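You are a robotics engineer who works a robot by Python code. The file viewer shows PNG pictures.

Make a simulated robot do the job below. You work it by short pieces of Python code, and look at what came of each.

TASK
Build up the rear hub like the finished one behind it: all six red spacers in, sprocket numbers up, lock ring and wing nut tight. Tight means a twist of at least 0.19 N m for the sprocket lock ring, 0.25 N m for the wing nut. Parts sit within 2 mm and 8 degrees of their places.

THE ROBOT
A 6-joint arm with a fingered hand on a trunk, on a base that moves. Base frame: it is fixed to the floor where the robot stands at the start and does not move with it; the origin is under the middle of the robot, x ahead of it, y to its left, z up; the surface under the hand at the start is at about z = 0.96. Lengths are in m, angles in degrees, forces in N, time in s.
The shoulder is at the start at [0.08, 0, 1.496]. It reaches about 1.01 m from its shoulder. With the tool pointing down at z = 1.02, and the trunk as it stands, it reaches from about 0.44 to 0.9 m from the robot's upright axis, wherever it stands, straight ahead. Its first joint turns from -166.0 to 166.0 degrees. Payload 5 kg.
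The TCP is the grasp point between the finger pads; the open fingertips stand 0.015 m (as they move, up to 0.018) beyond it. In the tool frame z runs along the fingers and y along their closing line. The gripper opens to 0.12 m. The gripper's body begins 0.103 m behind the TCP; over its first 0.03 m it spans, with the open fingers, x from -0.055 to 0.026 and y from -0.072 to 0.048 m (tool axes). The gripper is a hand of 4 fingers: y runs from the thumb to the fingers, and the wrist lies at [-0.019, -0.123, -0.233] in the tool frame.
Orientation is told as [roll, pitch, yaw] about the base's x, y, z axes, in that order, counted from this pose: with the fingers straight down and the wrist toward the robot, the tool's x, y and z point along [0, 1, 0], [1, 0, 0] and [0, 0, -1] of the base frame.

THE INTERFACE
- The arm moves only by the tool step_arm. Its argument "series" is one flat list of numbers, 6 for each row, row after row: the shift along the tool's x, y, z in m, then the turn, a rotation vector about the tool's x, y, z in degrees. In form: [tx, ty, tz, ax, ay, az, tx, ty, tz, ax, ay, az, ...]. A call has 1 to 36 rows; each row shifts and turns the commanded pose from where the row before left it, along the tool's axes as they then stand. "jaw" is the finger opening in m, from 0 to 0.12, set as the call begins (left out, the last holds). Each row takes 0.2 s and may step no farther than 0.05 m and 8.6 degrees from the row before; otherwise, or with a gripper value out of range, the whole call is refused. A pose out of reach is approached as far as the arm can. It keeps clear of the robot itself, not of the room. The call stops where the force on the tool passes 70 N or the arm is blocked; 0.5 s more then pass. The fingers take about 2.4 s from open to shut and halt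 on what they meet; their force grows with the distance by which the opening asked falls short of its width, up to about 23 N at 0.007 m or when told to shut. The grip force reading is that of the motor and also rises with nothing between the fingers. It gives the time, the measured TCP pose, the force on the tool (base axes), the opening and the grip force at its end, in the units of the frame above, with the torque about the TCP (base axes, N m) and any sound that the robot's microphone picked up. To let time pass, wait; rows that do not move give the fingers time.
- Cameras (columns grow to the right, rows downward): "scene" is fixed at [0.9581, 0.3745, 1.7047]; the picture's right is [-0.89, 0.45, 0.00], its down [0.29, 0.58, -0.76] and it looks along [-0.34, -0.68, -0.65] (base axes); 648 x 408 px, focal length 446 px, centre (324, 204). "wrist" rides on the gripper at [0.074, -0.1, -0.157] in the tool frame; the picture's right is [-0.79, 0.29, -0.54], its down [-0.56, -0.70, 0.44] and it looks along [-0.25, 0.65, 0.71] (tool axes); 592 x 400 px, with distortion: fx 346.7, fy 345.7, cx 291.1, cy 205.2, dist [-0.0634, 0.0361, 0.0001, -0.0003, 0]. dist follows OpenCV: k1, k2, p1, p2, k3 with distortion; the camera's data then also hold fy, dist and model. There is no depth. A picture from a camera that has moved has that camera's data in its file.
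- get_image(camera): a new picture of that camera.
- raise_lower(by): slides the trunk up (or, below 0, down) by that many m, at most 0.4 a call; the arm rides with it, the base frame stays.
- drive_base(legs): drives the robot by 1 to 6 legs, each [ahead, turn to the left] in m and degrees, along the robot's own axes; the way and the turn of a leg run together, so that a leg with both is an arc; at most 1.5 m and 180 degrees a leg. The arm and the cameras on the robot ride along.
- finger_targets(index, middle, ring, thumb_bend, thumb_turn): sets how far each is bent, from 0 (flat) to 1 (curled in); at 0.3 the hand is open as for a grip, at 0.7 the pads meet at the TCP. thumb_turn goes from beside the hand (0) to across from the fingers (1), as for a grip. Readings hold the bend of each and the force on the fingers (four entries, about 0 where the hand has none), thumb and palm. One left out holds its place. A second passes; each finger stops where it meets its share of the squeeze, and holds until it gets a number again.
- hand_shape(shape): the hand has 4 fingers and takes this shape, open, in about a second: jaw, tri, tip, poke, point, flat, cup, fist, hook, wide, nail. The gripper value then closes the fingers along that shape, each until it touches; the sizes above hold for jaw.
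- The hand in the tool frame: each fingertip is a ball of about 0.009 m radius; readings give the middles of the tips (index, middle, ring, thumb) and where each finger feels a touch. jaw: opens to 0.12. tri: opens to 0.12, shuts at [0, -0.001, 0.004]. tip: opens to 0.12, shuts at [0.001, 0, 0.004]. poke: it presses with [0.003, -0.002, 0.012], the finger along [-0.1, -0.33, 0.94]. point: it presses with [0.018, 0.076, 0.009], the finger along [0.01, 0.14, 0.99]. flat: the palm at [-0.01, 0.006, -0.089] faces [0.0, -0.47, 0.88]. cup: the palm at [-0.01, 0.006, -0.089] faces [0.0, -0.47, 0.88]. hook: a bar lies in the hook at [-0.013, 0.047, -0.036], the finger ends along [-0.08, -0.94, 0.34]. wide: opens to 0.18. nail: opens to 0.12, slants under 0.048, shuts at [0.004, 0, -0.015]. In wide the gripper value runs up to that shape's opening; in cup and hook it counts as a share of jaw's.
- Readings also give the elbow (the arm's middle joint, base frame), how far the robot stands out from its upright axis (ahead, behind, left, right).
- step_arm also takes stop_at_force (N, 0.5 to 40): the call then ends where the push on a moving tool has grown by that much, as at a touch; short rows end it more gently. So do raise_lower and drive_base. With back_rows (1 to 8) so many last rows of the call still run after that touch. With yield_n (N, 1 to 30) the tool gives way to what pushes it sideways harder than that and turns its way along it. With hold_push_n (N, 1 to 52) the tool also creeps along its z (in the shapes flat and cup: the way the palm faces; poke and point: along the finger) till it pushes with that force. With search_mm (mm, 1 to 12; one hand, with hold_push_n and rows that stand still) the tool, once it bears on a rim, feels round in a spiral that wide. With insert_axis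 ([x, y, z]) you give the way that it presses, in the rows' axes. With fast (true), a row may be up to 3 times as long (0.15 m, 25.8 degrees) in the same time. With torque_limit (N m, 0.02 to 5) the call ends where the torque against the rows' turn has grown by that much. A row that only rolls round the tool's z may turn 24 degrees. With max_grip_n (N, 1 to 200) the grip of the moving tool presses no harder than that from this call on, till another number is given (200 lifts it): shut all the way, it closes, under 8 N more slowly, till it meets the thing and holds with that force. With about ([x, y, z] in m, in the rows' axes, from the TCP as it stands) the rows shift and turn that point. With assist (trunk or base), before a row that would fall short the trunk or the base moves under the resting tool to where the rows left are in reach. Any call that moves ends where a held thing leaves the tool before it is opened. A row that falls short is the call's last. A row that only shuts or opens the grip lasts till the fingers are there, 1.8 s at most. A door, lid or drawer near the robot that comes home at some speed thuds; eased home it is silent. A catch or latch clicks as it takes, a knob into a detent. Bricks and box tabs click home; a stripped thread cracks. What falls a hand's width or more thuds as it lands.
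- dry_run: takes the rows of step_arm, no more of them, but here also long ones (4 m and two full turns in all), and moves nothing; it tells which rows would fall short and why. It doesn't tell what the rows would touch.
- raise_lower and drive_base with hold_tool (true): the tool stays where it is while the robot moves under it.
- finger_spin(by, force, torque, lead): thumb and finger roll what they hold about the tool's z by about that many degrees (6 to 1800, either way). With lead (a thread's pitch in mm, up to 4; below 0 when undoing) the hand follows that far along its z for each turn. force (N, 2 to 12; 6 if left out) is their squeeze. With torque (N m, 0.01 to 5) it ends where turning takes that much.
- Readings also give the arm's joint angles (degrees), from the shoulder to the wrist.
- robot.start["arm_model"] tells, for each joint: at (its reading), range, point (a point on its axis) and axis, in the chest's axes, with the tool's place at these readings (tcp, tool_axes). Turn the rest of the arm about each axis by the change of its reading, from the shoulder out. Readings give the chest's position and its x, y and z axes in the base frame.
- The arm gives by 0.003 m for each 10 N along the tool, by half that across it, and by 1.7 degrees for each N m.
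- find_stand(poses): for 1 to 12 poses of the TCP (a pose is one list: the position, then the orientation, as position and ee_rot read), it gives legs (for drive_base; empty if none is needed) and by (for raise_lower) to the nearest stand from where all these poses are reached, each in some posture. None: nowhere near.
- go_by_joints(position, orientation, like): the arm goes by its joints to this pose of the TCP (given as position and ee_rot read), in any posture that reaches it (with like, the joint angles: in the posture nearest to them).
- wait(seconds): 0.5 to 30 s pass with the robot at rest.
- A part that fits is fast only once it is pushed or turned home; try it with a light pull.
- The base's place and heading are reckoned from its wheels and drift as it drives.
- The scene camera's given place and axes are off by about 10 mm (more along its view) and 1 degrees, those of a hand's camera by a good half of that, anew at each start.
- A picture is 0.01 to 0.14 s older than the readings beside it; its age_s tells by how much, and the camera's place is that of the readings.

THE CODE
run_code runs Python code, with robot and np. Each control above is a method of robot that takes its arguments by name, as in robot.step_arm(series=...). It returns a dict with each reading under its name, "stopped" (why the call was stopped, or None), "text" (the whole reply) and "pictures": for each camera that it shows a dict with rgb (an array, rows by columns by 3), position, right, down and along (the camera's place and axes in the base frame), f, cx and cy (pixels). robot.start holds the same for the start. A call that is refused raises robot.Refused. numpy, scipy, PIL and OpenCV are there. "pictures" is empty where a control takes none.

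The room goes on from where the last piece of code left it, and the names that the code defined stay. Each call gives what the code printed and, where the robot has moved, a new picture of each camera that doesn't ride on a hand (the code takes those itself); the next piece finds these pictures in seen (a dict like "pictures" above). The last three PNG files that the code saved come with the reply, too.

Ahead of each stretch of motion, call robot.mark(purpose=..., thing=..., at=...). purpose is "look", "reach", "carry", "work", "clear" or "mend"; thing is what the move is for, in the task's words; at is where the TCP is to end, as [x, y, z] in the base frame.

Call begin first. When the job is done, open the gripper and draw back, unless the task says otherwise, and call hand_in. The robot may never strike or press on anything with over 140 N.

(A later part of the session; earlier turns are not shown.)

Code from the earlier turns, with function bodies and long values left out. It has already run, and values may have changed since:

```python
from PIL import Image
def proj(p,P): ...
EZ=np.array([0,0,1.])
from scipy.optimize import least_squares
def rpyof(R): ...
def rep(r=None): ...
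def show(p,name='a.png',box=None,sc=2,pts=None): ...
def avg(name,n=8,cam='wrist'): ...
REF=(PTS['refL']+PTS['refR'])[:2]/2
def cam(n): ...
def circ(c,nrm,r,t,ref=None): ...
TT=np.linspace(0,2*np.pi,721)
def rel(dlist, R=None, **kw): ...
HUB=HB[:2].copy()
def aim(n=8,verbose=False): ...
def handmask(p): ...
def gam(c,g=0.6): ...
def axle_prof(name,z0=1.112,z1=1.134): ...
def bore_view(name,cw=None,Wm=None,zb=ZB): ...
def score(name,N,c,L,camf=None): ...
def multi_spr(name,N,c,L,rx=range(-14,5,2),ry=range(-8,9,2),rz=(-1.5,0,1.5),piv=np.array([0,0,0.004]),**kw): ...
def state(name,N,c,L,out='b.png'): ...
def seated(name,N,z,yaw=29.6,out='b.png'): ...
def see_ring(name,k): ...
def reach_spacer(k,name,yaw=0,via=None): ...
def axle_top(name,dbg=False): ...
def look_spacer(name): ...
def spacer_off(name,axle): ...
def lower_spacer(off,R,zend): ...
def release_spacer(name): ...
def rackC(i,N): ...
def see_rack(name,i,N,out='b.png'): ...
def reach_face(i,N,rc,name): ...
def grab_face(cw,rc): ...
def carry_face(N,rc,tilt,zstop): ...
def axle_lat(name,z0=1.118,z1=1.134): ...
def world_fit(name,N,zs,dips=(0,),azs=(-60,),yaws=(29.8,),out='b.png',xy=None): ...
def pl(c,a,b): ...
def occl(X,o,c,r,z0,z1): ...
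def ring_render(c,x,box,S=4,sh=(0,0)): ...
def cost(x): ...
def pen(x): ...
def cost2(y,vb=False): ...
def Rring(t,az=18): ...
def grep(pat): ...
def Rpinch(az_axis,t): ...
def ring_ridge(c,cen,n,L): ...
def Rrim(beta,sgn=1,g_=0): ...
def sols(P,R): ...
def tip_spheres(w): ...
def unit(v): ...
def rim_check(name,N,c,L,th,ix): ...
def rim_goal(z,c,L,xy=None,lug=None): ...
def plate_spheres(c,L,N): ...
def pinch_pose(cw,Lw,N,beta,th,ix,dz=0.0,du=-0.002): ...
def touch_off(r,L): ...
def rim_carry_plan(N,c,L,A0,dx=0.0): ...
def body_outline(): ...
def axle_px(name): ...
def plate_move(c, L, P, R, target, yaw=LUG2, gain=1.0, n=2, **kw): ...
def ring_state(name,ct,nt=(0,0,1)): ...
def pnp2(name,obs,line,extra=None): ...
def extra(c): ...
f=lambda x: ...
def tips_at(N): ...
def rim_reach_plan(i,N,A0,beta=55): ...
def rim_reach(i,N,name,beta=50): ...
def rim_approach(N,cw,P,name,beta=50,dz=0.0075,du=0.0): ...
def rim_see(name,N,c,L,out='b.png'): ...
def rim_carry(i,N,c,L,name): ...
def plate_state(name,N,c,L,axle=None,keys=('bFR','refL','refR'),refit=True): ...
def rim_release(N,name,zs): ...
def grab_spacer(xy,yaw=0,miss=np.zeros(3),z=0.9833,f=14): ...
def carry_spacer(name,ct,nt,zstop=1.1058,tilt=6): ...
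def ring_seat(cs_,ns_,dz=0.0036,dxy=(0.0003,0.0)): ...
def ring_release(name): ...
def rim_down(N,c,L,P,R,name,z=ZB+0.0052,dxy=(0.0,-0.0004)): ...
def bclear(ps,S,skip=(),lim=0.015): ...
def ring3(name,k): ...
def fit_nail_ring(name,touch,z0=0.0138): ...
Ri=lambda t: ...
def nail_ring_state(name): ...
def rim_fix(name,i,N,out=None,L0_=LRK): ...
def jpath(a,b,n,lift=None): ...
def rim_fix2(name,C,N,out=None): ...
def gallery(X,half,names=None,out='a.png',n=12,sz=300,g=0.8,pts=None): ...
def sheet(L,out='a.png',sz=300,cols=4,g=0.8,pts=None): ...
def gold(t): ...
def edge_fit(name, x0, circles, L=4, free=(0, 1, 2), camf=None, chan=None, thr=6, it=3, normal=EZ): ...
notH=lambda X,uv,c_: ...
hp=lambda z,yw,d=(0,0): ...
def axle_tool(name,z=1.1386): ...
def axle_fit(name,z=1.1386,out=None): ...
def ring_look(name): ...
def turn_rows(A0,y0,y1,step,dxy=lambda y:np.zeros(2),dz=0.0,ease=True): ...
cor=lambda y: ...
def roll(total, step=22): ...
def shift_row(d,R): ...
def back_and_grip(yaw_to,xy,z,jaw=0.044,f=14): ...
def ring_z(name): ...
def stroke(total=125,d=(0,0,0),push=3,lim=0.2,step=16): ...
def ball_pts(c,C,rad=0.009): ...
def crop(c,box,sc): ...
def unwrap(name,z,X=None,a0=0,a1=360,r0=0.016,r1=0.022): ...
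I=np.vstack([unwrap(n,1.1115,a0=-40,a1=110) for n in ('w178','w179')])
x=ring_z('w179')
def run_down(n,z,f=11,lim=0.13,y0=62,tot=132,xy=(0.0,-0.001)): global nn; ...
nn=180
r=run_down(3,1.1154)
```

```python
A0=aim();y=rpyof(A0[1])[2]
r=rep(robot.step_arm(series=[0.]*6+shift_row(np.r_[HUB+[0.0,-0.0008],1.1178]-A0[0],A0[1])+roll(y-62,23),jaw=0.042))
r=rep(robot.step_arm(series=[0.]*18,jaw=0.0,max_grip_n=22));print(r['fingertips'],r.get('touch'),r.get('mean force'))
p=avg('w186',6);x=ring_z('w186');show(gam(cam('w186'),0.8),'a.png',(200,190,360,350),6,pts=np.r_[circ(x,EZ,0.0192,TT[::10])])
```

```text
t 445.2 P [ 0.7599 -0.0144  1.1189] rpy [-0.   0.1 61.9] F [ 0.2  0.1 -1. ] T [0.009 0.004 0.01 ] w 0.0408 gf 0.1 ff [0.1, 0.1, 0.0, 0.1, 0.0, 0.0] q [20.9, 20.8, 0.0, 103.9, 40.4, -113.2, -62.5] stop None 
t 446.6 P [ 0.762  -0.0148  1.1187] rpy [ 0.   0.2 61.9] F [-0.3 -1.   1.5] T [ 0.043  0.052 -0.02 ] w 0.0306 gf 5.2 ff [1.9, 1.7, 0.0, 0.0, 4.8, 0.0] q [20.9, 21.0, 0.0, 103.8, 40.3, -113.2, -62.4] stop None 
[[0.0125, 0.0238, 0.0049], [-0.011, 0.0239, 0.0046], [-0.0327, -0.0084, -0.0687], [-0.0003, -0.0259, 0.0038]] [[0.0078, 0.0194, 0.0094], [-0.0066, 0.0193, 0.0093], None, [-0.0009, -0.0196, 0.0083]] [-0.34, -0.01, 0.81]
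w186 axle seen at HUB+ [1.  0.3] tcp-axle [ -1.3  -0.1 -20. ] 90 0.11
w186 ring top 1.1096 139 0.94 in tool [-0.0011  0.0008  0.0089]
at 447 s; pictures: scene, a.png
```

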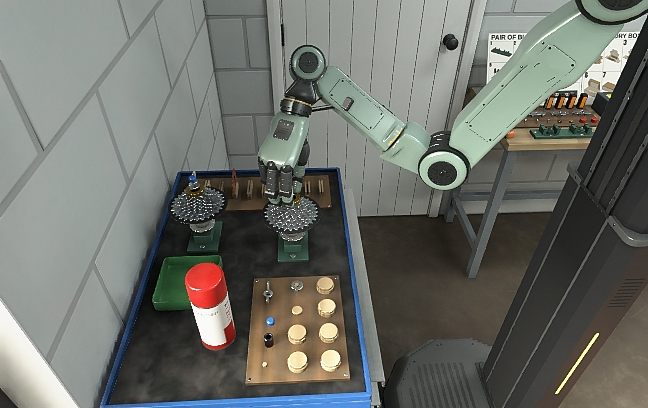

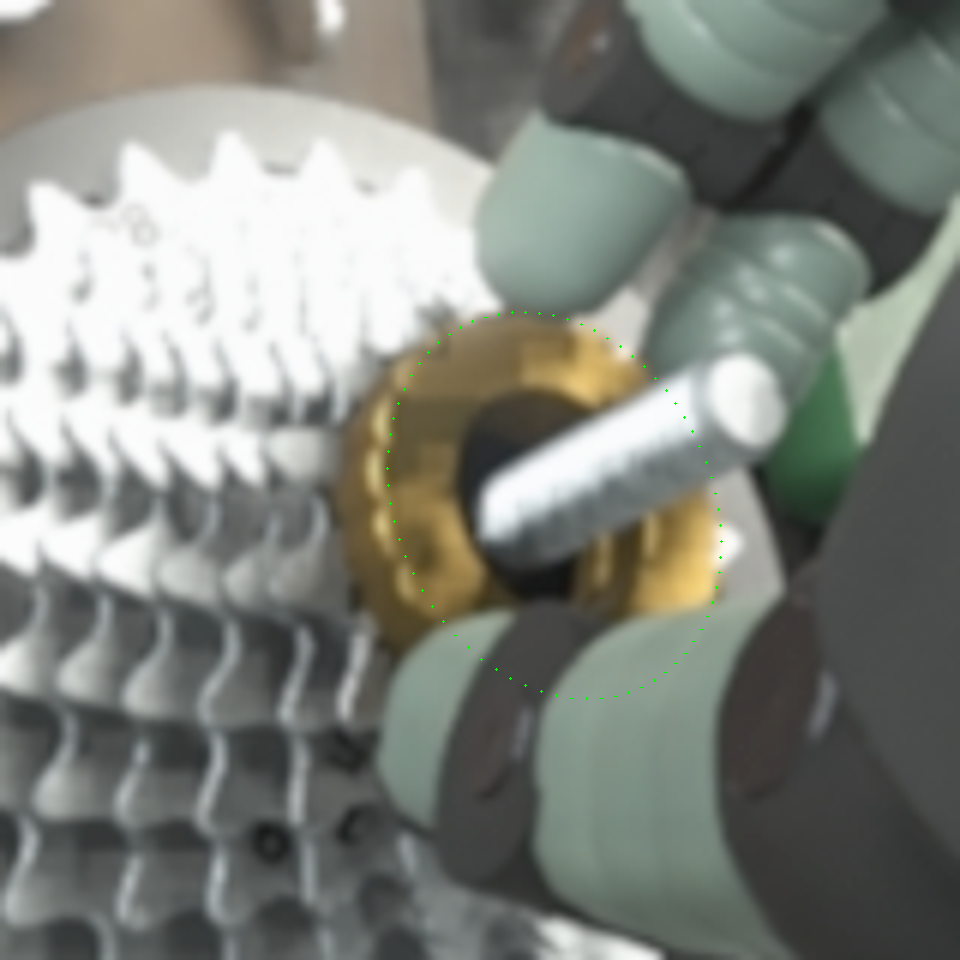

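```python
r=rel([[0.0003,0,-0.0018],[0,0,-0.0018],[0,0,0],[0,0,0]],aim()[1],jaw=0.0,max_grip_n=200);print(r['fingertips'],r.get('touch'),r.get('mean force'))
p=avg('w187',6);x=ring_z('w187');show(gam(cam('w187'),0.8),'a.png',(200,190,360,350),6,pts=np.r_[circ(x,EZ,0.0192,TT[::10])])
```

```text
t 447.4 P [ 0.7629 -0.0148  1.118 ] rpy [-0.   0.1 61.9] F [-0.2 -0.5  5.4] T [-0.011  0.05   0.06 ] w 0.0311 gf 5.5 ff [3.0, 2.1, 0.0, 0.0, 6.6, 0.0] q [20.9, 21.0, 0.0, 103.5, 40.3, -113.1, -62.6] stop None 
[[0.0113, 0.0243, 0.0048], [-0.011, 0.0239, 0.0046], [-0.0327, -0.0084, -0.0687], [-0.0003, -0.0259, 0.0038]] [[0.0075, 0.0193, 0.0089], [-0.0065, 0.0194, 0.008], None, [0.0006, -0.0198, 0.0081]] [-1.68, 0.45, 6.19]
w187 axle seen at HUB+ [2.5 0.1] tcp-axle [ -1.3  -0.2 -20.1] 90 0.11
w187 ring top 1.1088 144 0.95 in tool [-0.001   0.0008  0.0097]
at 447 s; pictures: scene, a.png
```

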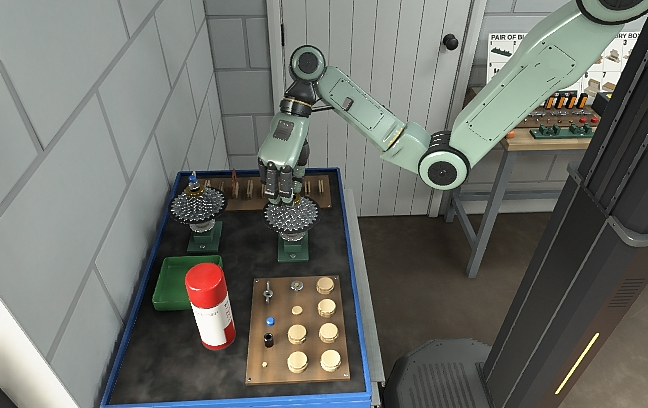

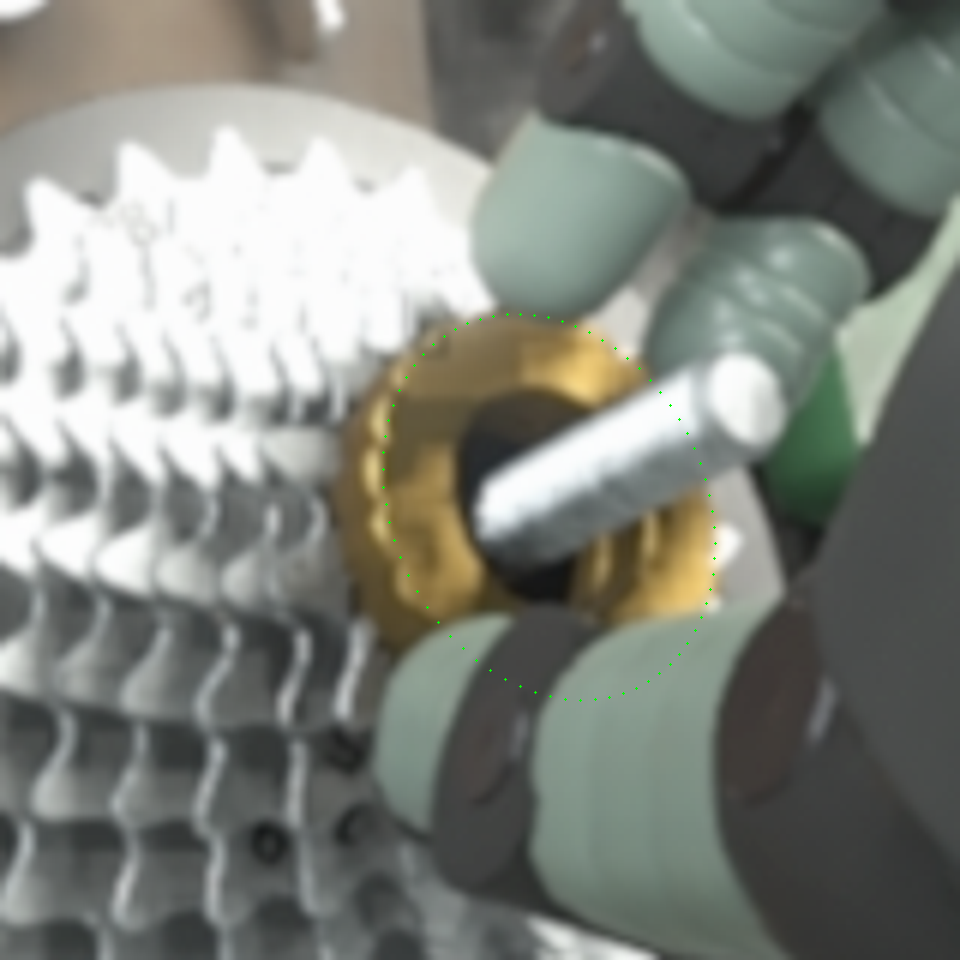

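```python
r=rep(robot.step_arm(series=roll(130,10),torque_limit=0.25));print(r['fingertips'],r.get('touch'))
p=avg('w188',6);x=ring_z('w188');show(gam(cam('w188'),0.8),'a.png',(200,190,360,350),6,pts=np.r_[circ(x,EZ,0.0192,TT[::10])])
```

```text
t 450.6 P [ 0.7608 -0.0163  1.1187] rpy [  0.2   0.1 -67.6] F [-1.5  0.2  7.2] T [0.046 0.02  0.12 ] w 0.0311 gf 5.3 ff [2.9, 2.0, 0.1, 0.1, 6.1, 0.1] q [-6.7, 14.5, 0.0, 113.6, -38.3, -111.6, 54.7] stop None 
[[0.012, 0.0231, 0.0038], [-0.011, 0.0239, 0.0046], [-0.033, -0.0085, -0.0703], [-0.0012, -0.025, 0.0028]] [[0.0092, 0.0179, 0.0094], [-0.0083, 0.0184, 0.0089], None, [0.0007, -0.0191, 0.0086]]
w188 axle seen at HUB+ [-1.6 -2.9] tcp-axle [  0.9   0.1 -20.3] 78 0.39
w188 ring top 1.1083 134 0.97 in tool [-0.0009 -0.0002  0.01  ]
at 451 s; pictures: scene, a.png
```

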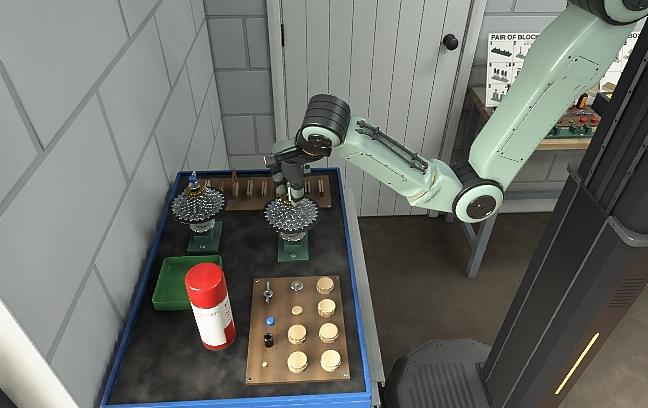

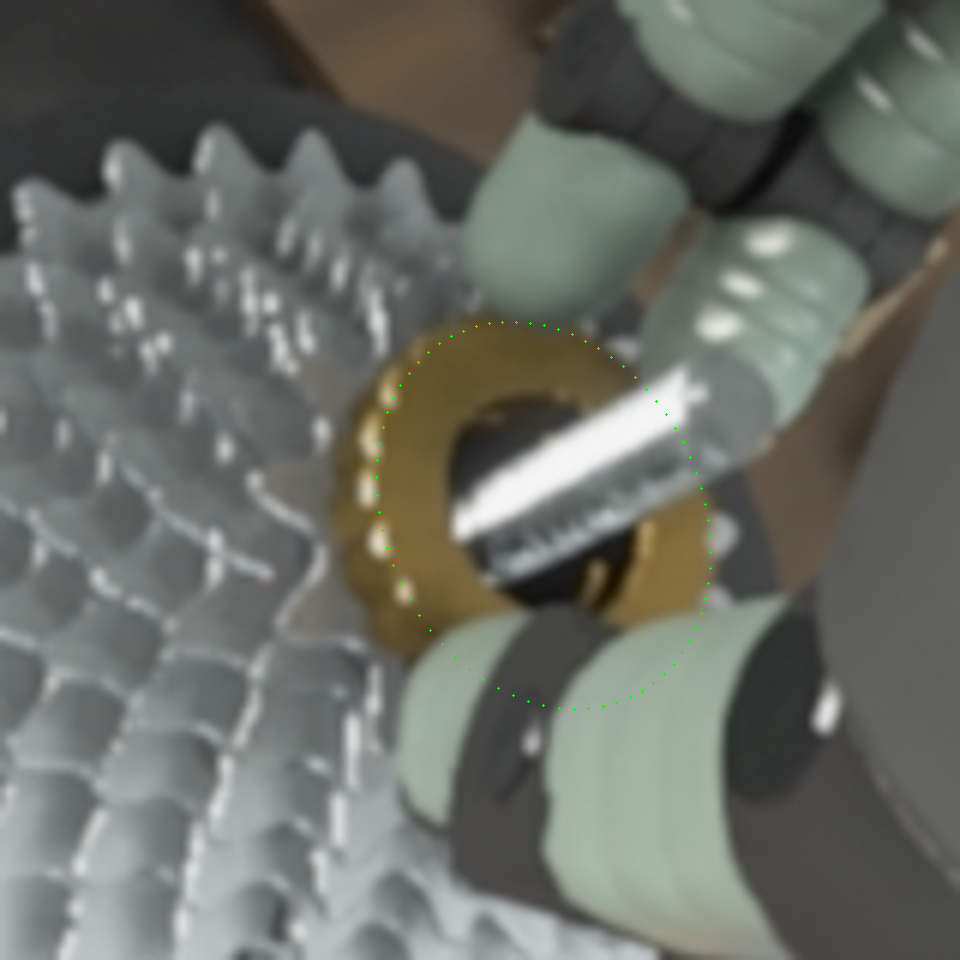

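```python
A0=aim();y=rpyof(A0[1])[2];print(A0[0])
r=rep(robot.step_arm(series=shift_row([0,0,0.003],A0[1])+shift_row(np.r_[HUB+[0.0,-0.0008],1.1172]-A0[0]-[0,0,0.003],A0[1])+roll(y-45,23),jaw=0.042))
r=rep(robot.step_arm(series=[0.]*12,jaw=0.0,max_grip_n=200));print(r['fingertips'],r.get('touch'),r.get('mean force'))
r=rel([[0,0,-0.003],[0,0,-0.003],[0,0,0]],aim()[1]);print(r['fingertips'],r.get('touch'))
p=avg('w189',6)
```

```text
[ 0.7618 -0.0146  1.1144]
t 452.9 P [ 0.7626 -0.0154  1.1171] rpy [-0.1  0.1 45. ] F [-0.1  0.4 -0.1] T [ 0.016 -0.037 -0.01 ] w 0.0426 gf 0.1 ff [0.1, 0.0, 0.0, 0.0, 0.0, 0.1] q [20.5, 16.4, 0.0, 110.6, 34.6, -106.3, -49.2] stop None 
t 454.4 P [ 0.763  -0.0155  1.1211] rpy [ 0.   0.  44.7] F [1.3 0.  6.2] T [-0.002  0.054 -0.01 ] w 0.0285 gf 11.4 ff [2.6, 2.0, 0.0, 0.0, 13.0, 0.0] q [20.5, 16.6, 0.0, 110.8, 34.7, -106.5, -48.8] stop None 
[[0.0114, 0.0206, 0.0041], [-0.012, 0.0227, 0.0042], [-0.0333, -0.0067, -0.0731], [-0.0006, -0.0172, 0.0019]] [[0.0103, 0.018, 0.0111], [-0.0074, 0.0183, 0.0132], None, [-0.0017, -0.0177, 0.012]] [0.35, 0.02, 2.65]
t 455.5 P [ 0.7627 -0.0154  1.1209] rpy [-0.4 -0.3 44.7] F [ 1.1 -0.3 16.7] T [-0.025  0.033 -0.03 ] w 0.0285 gf 19.7 ff [6.6, 7.5, 0.1, 0.0, 21.1, 0.1] q [20.5, 16.4, 0.0, 110.9, 34.7, -106.1, -49.0] stop None 
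[[0.011, 0.0198, 0.0026], [-0.012, 0.0227, 0.0042], [-0.0331, -0.0059, -0.0749], [0.0007, -0.0171, 0.0012]] [[0.01, 0.0176, 0.0105], [-0.0072, 0.0191, 0.0131], None, [-0.0018, -0.0182, 0.0117]]
at 456 s; pictures: scene
```

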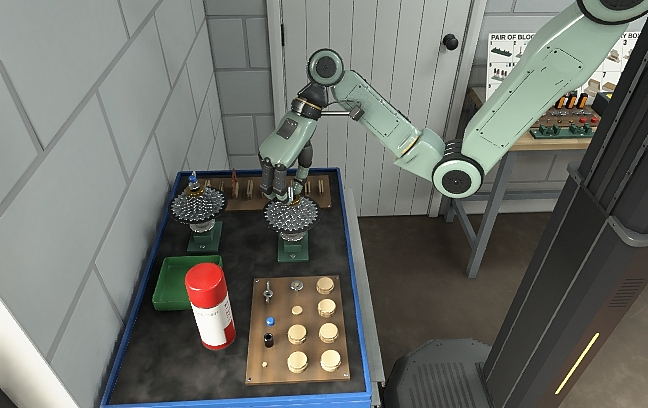

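```python
r=rep(robot.step_arm(series=[0,0,0,0,0,3.5]*30,torque_limit=0.25));print(r['fingertips'],r.get('touch'));print(r['text'][:400])
p=avg('w190',6);x=ring_z('w190');show(gam(cam('w190'),0.8),'a.png',(200,190,360,350),6,pts=np.r_[circ(x,EZ,0.0192,TT[::10])])
```

```text
t 457.8 P [ 0.7613 -0.0144  1.12  ] rpy [-0.2 -0.7 29.9] F [-1.1 -0.4  2.7] T [0.018 0.008 0.18 ] w 0.0257 gf 23.0 ff [8.0, 7.9, 0.1, 0.0, 19.7, 0.0] q [18.7, 12.5, 0.0, 116.7, 27.7, -100.7, -36.4] stop stopped in row 6: the torque grew by the amount asked; the commanded pose is now the measured one 
[[0.0107, 0.0182, 0.0032], [-0.0112, 0.0214, 0.0043], [-0.0331, -0.0063, -0.0775], [-0.0037, -0.0171, 0.0007]] [[0.0075, 0.0173, 0.0116], [-0.0057, 0.0191, 0.013], None, [-0.0032, -0.0197, 0.0125]]
clock: 457.8
position: [0.6913, -0.3192, 1.12]
ee_rot: [-0.2, -0.7, 6.2]
ft_force: [-1.2, 0.1, 2.7]
ft_torque: [0.02, 0.0, 0.18]
width: 0.0257
gripper_force: 23.0
shape: tri
bend: [0.66, 0.61, 1.0, 0.62, 1.0]
finger forces: [8.0, 7.9, 0.1, 0.0, 19.7, 0.0]
fingertips: [[0.0107, 0.0182, 0.0032], [-0.0112, 0.0214, 0.0043], [-0.0331, -0.0063, -0.0775], [-0.0037, -0.0171, 0.0007]]
touch: [[0.0075, 0.01
w190 axle seen at HUB+ [-0.1 -0.7] tcp-axle [ -0.3   1.6 -18.9] 82 0.43
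w190 ring top 1.1077 116 0.85 in tool [-0.0016 -0.0007  0.012 ]
at 458 s; pictures: scene, a.png
```

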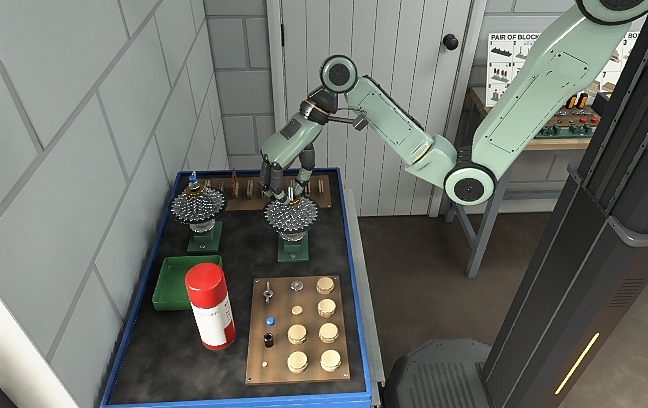

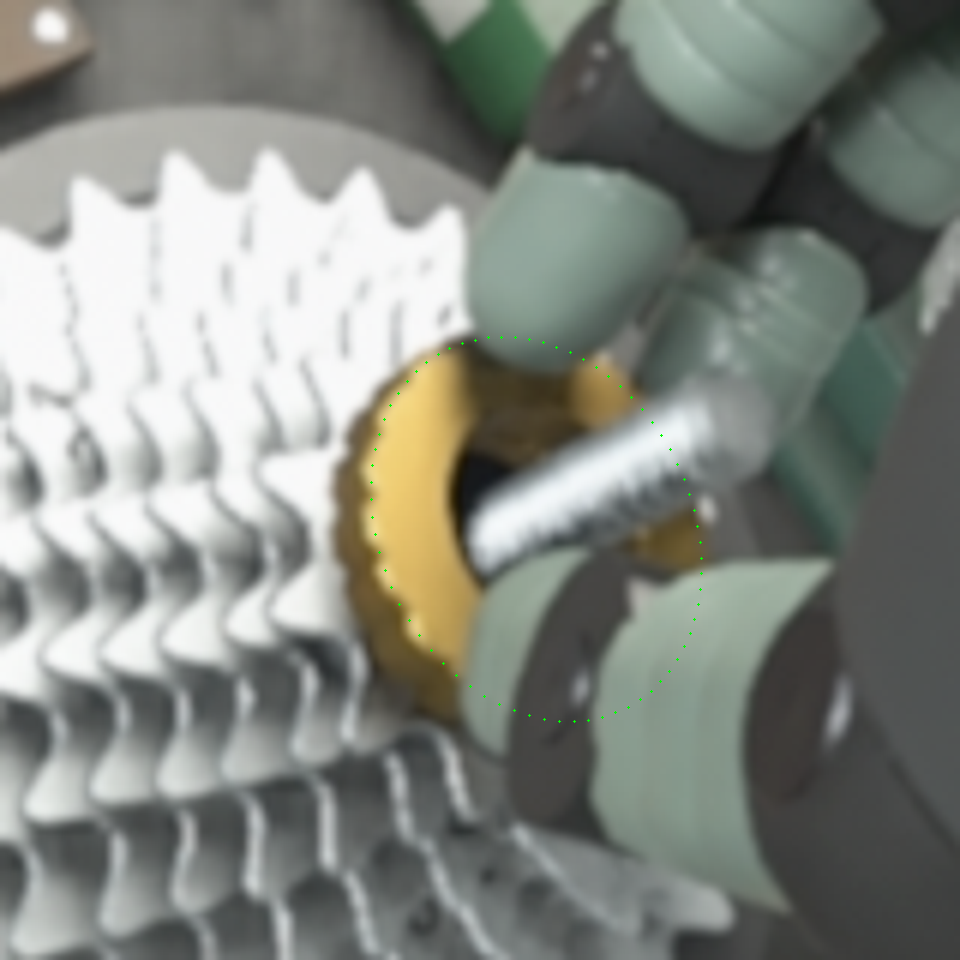

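```python
r=rep(robot.step_arm(series=[0,0,0,0,0,2.5]*20,torque_limit=0.13));print(r['fingertips'],r.get('touch'))
p=avg('w191',6)
r=rep(robot.wait(seconds=0.5))
I=np.vstack([unwrap(n,1.108,a0=60,a1=210) for n in ('w189','w190','w191')])
Image.fromarray(I).resize((1200,240),Image.BICUBIC).save('b.png')
x=ring_z('w191');show(gam(cam('w191'),0.8),'a.png',(200,190,360,350),6,pts=np.r_[circ(x,EZ,0.0192,TT[::10])])
```

```text
t 460.6 P [ 0.7615 -0.0146  1.1204] rpy [ 0.3 -1.  17.2] F [-0.5  1.1  1.3] T [0.076 0.001 0.22 ] w 0.0248 gf 23.0 ff [10.8, 7.1, 0.1, 0.0, 13.7, 0.0] q [16.5, 9.8, 0.0, 120.3, 20.3, -96.7, -25.1] stop stopped in row 6: the torque grew by the amount asked; the commanded pose is now the measured one 
[[0.0112, 0.017, 0.0029], [-0.0112, 0.0214, 0.0043], [-0.0331, -0.0063, -0.0775], [-0.0061, -0.0165, 0.0005]] [[0.0078, 0.0169, 0.0111], [-0.0055, 0.0178, 0.0133], None, [-0.0053, -0.0197, 0.0129]]
t 461.1 P [ 0.7616 -0.0145  1.1204] rpy [ 0.2 -1.  17.2] F [0.1 0.1 0.2] T [ 0.074 -0.044  0.19 ] w 0.0248 gf 23.2 ff [10.7, 6.9, 0.0, 0.0, 13.9, 0.0] q [16.5, 9.8, 0.0, 120.3, 20.3, -96.7, -25.1] stop None 
w191 axle seen at HUB+ [ 0.7 -1.8] tcp-axle [ -0.2   1.6 -18.4] 87 0.2
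w191 ring top 1.1072 117 0.79 in tool [-0.0016 -0.0005  0.013 ]
at 461 s; pictures: scene, b.png, a.png
```

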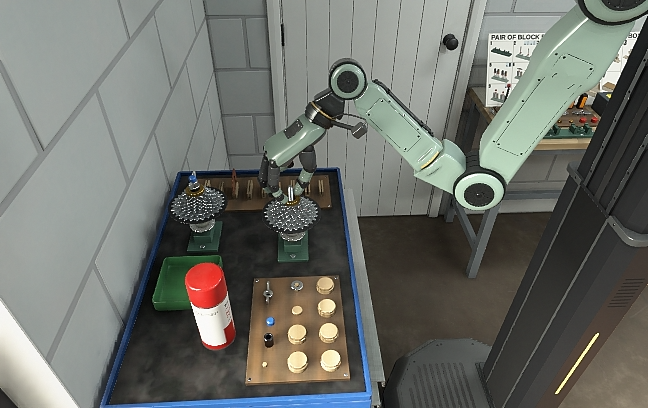

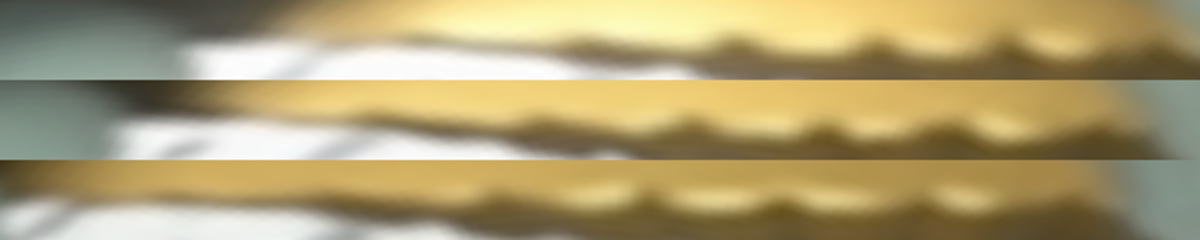

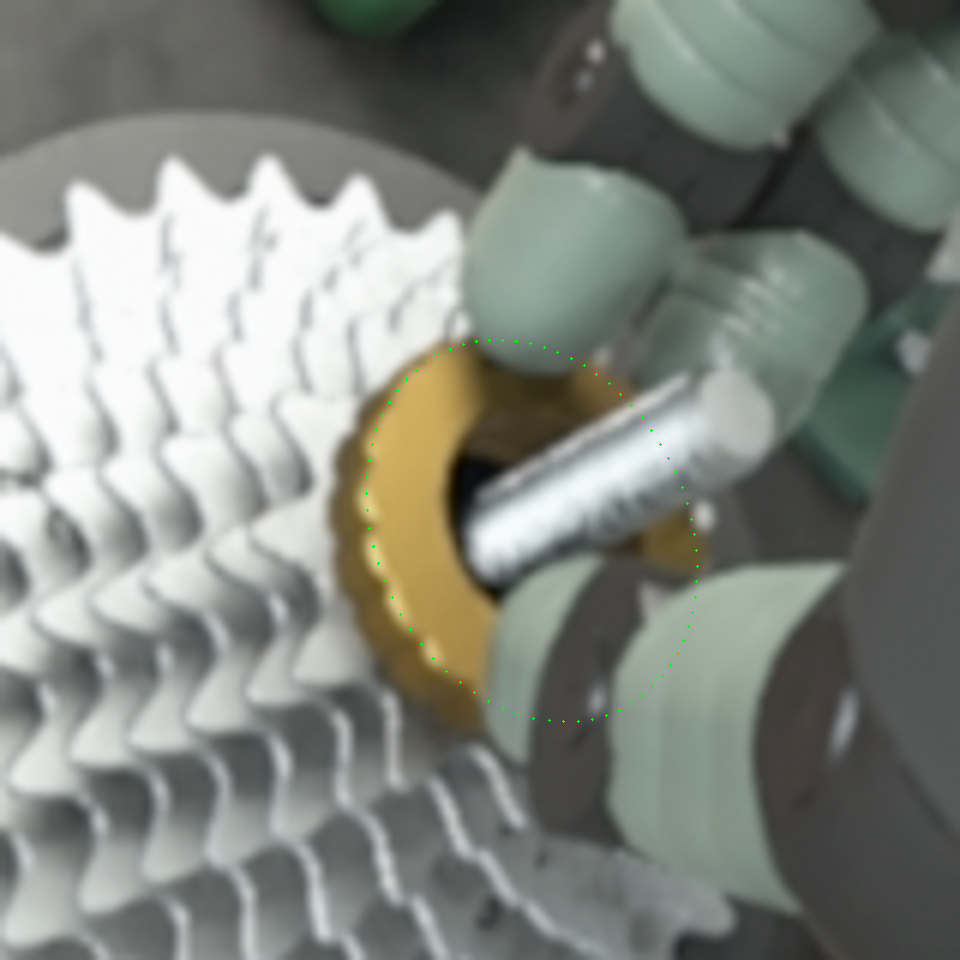

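```python
r=rep(robot.step_arm(series=[0,0,0.002,0,0,0.]*2+[0,0,0,0,0,1.5]*10+[0.]*18,torque_limit=0.2));print(r['fingertips'],r.get('touch'))
p=avg('w192',6)
I=np.vstack([unwrap(n,1.108,a0=60,a1=210) for n in ('w189','w190','w191','w192')])
Image.fromarray(I).resize((1200,320),Image.BICUBIC).save('b.png')
x=ring_z('w192');show(gam(cam('w192'),0.8),'a.png',(200,190,360,350),6,pts=np.r_[circ(x,EZ,0.0192,TT[::10])])
```

```text
t 465.8 P [ 0.7618 -0.0135  1.1212] rpy [ 0.9 -1.   2.6] F [0.1 2.7 5.8] T [ 0.033 -0.149  0.31 ] w 0.025 gf 22.5 ff [12.4, 9.9, 0.0, 0.1, 14.7, 0.0] q [12.7, 7.8, 0.0, 123.0, 10.0, -93.8, -11.0] stop None 
[[0.0112, 0.017, 0.0029], [-0.0112, 0.0214, 0.0043], [-0.0331, -0.0063, -0.0775], [-0.0086, -0.0168, 0.001]] [[0.0059, 0.0166, 0.0129], [-0.0062, 0.0186, 0.0119], None, [-0.0079, -0.0191, 0.0113]]
w192 axle seen at HUB+ [ 1.  -1.9] tcp-axle [ -0.4   2.7 -17.5] 86 0.2
w192 ring top 1.1077 127 0.94 in tool [-0.0029  0.0001  0.0134]
at 466 s; pictures: scene, b.png, a.png
```

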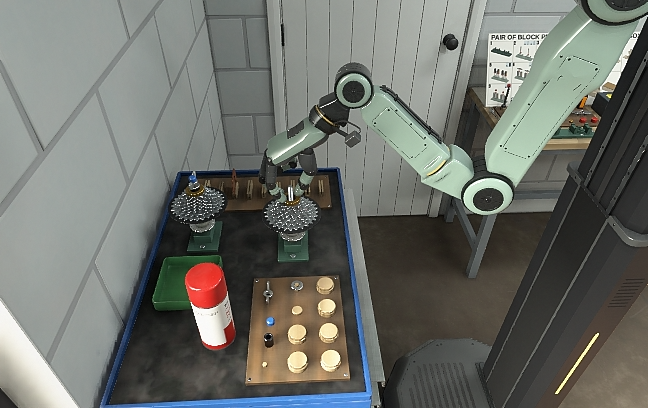

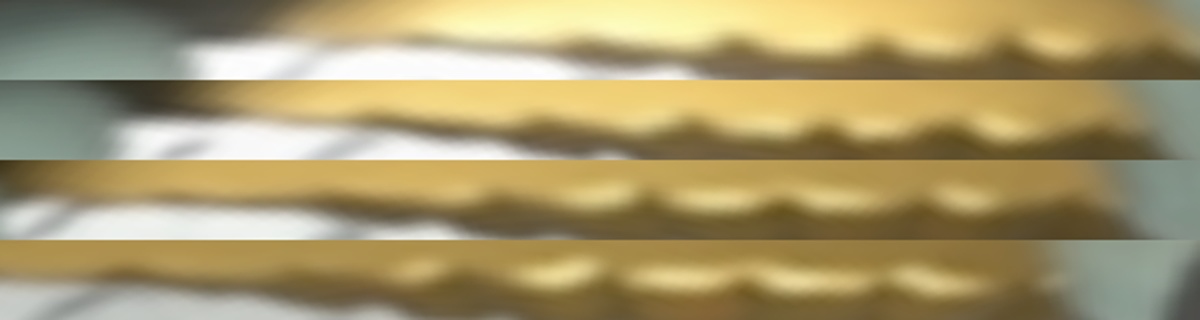

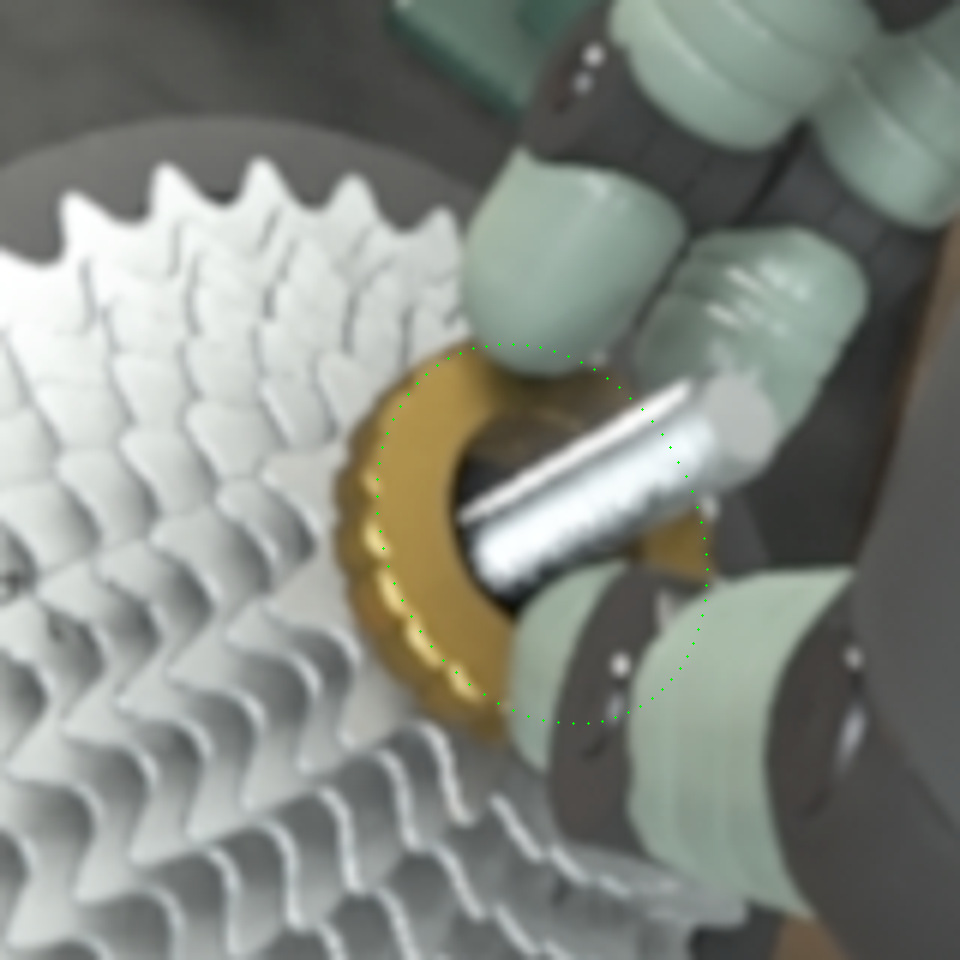

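```python
def views(X,half,names,out,pts=None,sz=400,cols=3,g=0.7):
    L=[t for t in gallery(X,half) if t[1] in names];sheet(L,out,sz,cols,g,pts)
SL=np.array([0.804,0.243,0.98])
print([(t[1],round(t[0],2)) for t in gallery(SL,0.025)][:40])
pts=np.r_[circ([0.804,0.243,0.993],EZ,0.0075,TT[::30]),circ([0.804,0.243,0.968],EZ,0.0075,TT[::30])]
views(SL,0.025,('w128','w129','w134','w166','w169','w110'),'a.png',pts)
X=np.r_[REF,1.122]
print([(t[1],round(t[0],2),round(t[4])) for t in gallery(X,0.03)][:60])
```

```text
[('w129', np.float64(0.21)), ('w130', np.float64(0.21)), ('w131', np.float64(0.22)), ('w133', np.float64(0.22)), ('w132', np.float64(0.22)), ('w128', np.float64(0.23)), ('w134', np.float64(0.23)), ('w111', np.float64(0.25)), ('w168', np.float64(0.25)), ('w167', np.float64(0.25)), ('w51', np.float64(0.25)), ('w110', np.float64(0.26)), ('w166', np.float64(0.26)), ('w92', np.float64(0.26)), ('w22', np.float64(0.27)), ('w23', np.float64(0.27)), ('w40', np.float64(0.28)), ('w91', np.float64(0.28)), ('w21', np.float64(0.28)), ('w191', np.float64(0.4)), ('w190', np.float64(0.41)), ('w189', np.float64(0.43)), ('w170', np.float64(0.45)), ('w172', np.float64(0.45)), ('w169', np.float64(0.45)), ('w187', np.float64(0.45)), ('w186', np.float64(0.45)), ('w61', np.float64(0.46)), ('w57', np.float64(0.46)), ('w59', np.float64(0.46)), ('w63', np.float64(0.46)), ('w62', np.float64(0.46)), ('w58', np.float64(0.46)), ('w64', np.float64(0.46)), ('w60', np.float64(0.47)), ('w10', np.float64(0.52)), ('w9', np.float64(0.53)), ('w2', np.float64(0.58)), ('w143', np.float64(0.59)), ('w142', np.float64(0.59))]
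[('w58', np.float64(0.33), 25), ('w57', np.float64(0.33), 24), ('w59', np.float64(0.33), 24), ('w61', np.float64(0.34), 22), ('w89', np.float64(0.34), 25), ('w62', np.float64(0.34), 23), ('w63', np.float64(0.34), 23), ('w64', np.float64(0.34), 23), ('w153', np.float64(0.34), 26), ('w123', np.float64(0.34), 27), ('w163', np.float64(0.34), 27), ('w152', np.float64(0.35), 27), ('w164', np.float64(0.35), 27), ('w150', np.float64(0.35), 27), ('w125', np.float64(0.35), 25), ('w126', np.float64(0.35), 25), ('w122', np.float64(0.35), 27), ('w139', np.float64(0.35), 24), ('w151', np.float64(0.35), 27), ('w108', np.float64(0.35), 27), ('w137', np.float64(0.35), 24), ('w162', np.float64(0.35), 27), ('w88', np.float64(0.35), 27), ('w107', np.float64(0.35), 27), ('w136', np.float64(0.35), 24), ('w138', np.float64(0.35), 24), ('w149', np.float64(0.35), 28), ('w121', np.float64(0.35), 28), ('w161', np.float64(0.35), 28), ('w124', np.float64(0.35), 26), ('w135', np.float64(0.35), 25), ('w87', np.float64(0.35), 27), ('w106', np.float64(0.35), 28), ('w86', np.float64(0.35), 28), ('w105', np.float64(0.35), 28), ('w85', np.float64(0.35), 29), ('w96', np.float64(0.36), 20), ('w187', np.float64(0.36), 24), ('w53', np.float64(0.36), 20), ('tmp2', np.float64(0.36), 20), ('w26', np.float64(0.36), 18), ('w186', np.float64(0.36), 24), ('w172', np.float64(0.36), 24), ('w113', np.float64(0.36), 23), ('w98', np.float64(0.36), 18), ('w97', np.float64(0.36), 18), ('w114', np.float64(0.36), 23), ('w99', np.float64(0.36), 18), ('w95', np.float64(0.36), 21), ('w112', np.float64(0.36), 24), ('w115', np.float64(0.36), 21), ('w94', np.float64(0.36), 22), ('w93', np.float64(0.36), 23), ('w170', np.float64(0.36), 24), ('w56', np.float64(0.36), 21), ('w169', np.float64(0.36), 25), ('w52', np.float64(0.36), 23),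 ('w41', np.float64(0.36), 22), ('w55', np.float64(0.36), 21), ('w54', np.float64(0.36), 21)]
at 466 s; pictures: a.png
```

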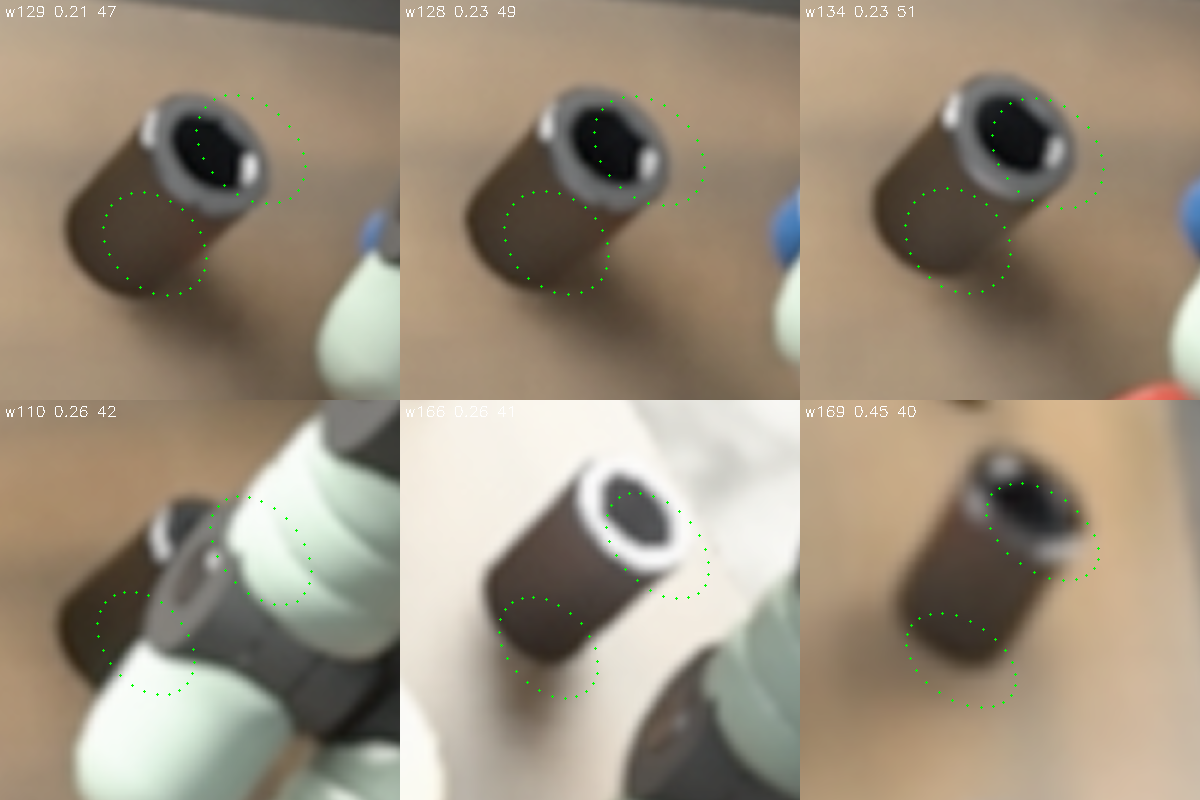

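```python
def from_sheet(X,half,obs,sz=400):
    L={t[1]:t for t in gallery(X,half)};o=[]
    for k,(a,b) in obs.items():
        d,_,uv,s,el=L[k];o.append((cam(k),np.array([uv[0]-s+a*2*s/sz,uv[1]-s+b*2*s/sz])))
    so=least_squares(lambda y:np.concatenate([(proj(c,y)[0]-u)*np.linalg.norm(c['position']-X)/0.25 for c,u in o]),X,x_scale=0.001);print(so.x,so.fun.round(1));return so.x
SLT=from_sheet(SL,0.025,{'w129':(211,155),'w128':(212,148),'w134':(215,137),'w166':(232,113),'w169':(223,107)})
pts=np.r_[circ(SLT,EZ,0.008,TT[::30]),circ(SLT,EZ,0.0053,TT[::30]),circ(np.r_[SLT[:2],0.969],EZ,0.008,TT[::30])]
views(SL,0.025,('w128','w129','w134','w166','w169','w110'),'a.png',pts)
views(np.r_[REF,1.122],0.035,('w57','w89','w153','w96','w187','w26'),'b.png')
X=np.array([0.79,0.15,0.98]);print([(t[1],round(t[0],2),round(t[4])) for t in gallery(X,0.04)][:30])
views(X,0.06,('w169','w57','w190','w191','w23','w186'),'c.png')
```

```text
[0.8039 0.248  0.9923] [ 0.5 -0.9 -0.1  0.7 -0.9  3.1  0.5  0.2  2.4 -0.4]
[('w168', np.float64(0.23), 43), ('w167', np.float64(0.23), 43), ('w166', np.float64(0.24), 46), ('w22', np.float64(0.26), 37), ('w23', np.float64(0.26), 37), ('w129', np.float64(0.27), 36), ('w130', np.float64(0.27), 36), ('w21', np.float64(0.27), 40), ('w131', np.float64(0.27), 37), ('w133', np.float64(0.27), 37), ('w132', np.float64(0.27), 37), ('w128', np.float64(0.28), 38), ('w134', np.float64(0.28), 39), ('w40', np.float64(0.29), 38), ('w18', np.float64(0.3), 50), ('w19', np.float64(0.3), 50), ('w17', np.float64(0.3), 50), ('w51', np.float64(0.3), 36), ('w38', np.float64(0.3), 52), ('w36', np.float64(0.3), 51), ('w16', np.float64(0.3), 52), ('w37', np.float64(0.3), 51), ('w34', np.float64(0.31), 52), ('w33', np.float64(0.31), 52), ('w32', np.float64(0.31), 52), ('w48', np.float64(0.31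), 53), ('w47', np.float64(0.31), 53), ('w20', np.float64(0.31), 48), ('w45', np.float64(0.31), 53), ('w46', np.float64(0.31), 53)]
at 466 s; pictures: a.png, b.png, c.png
```

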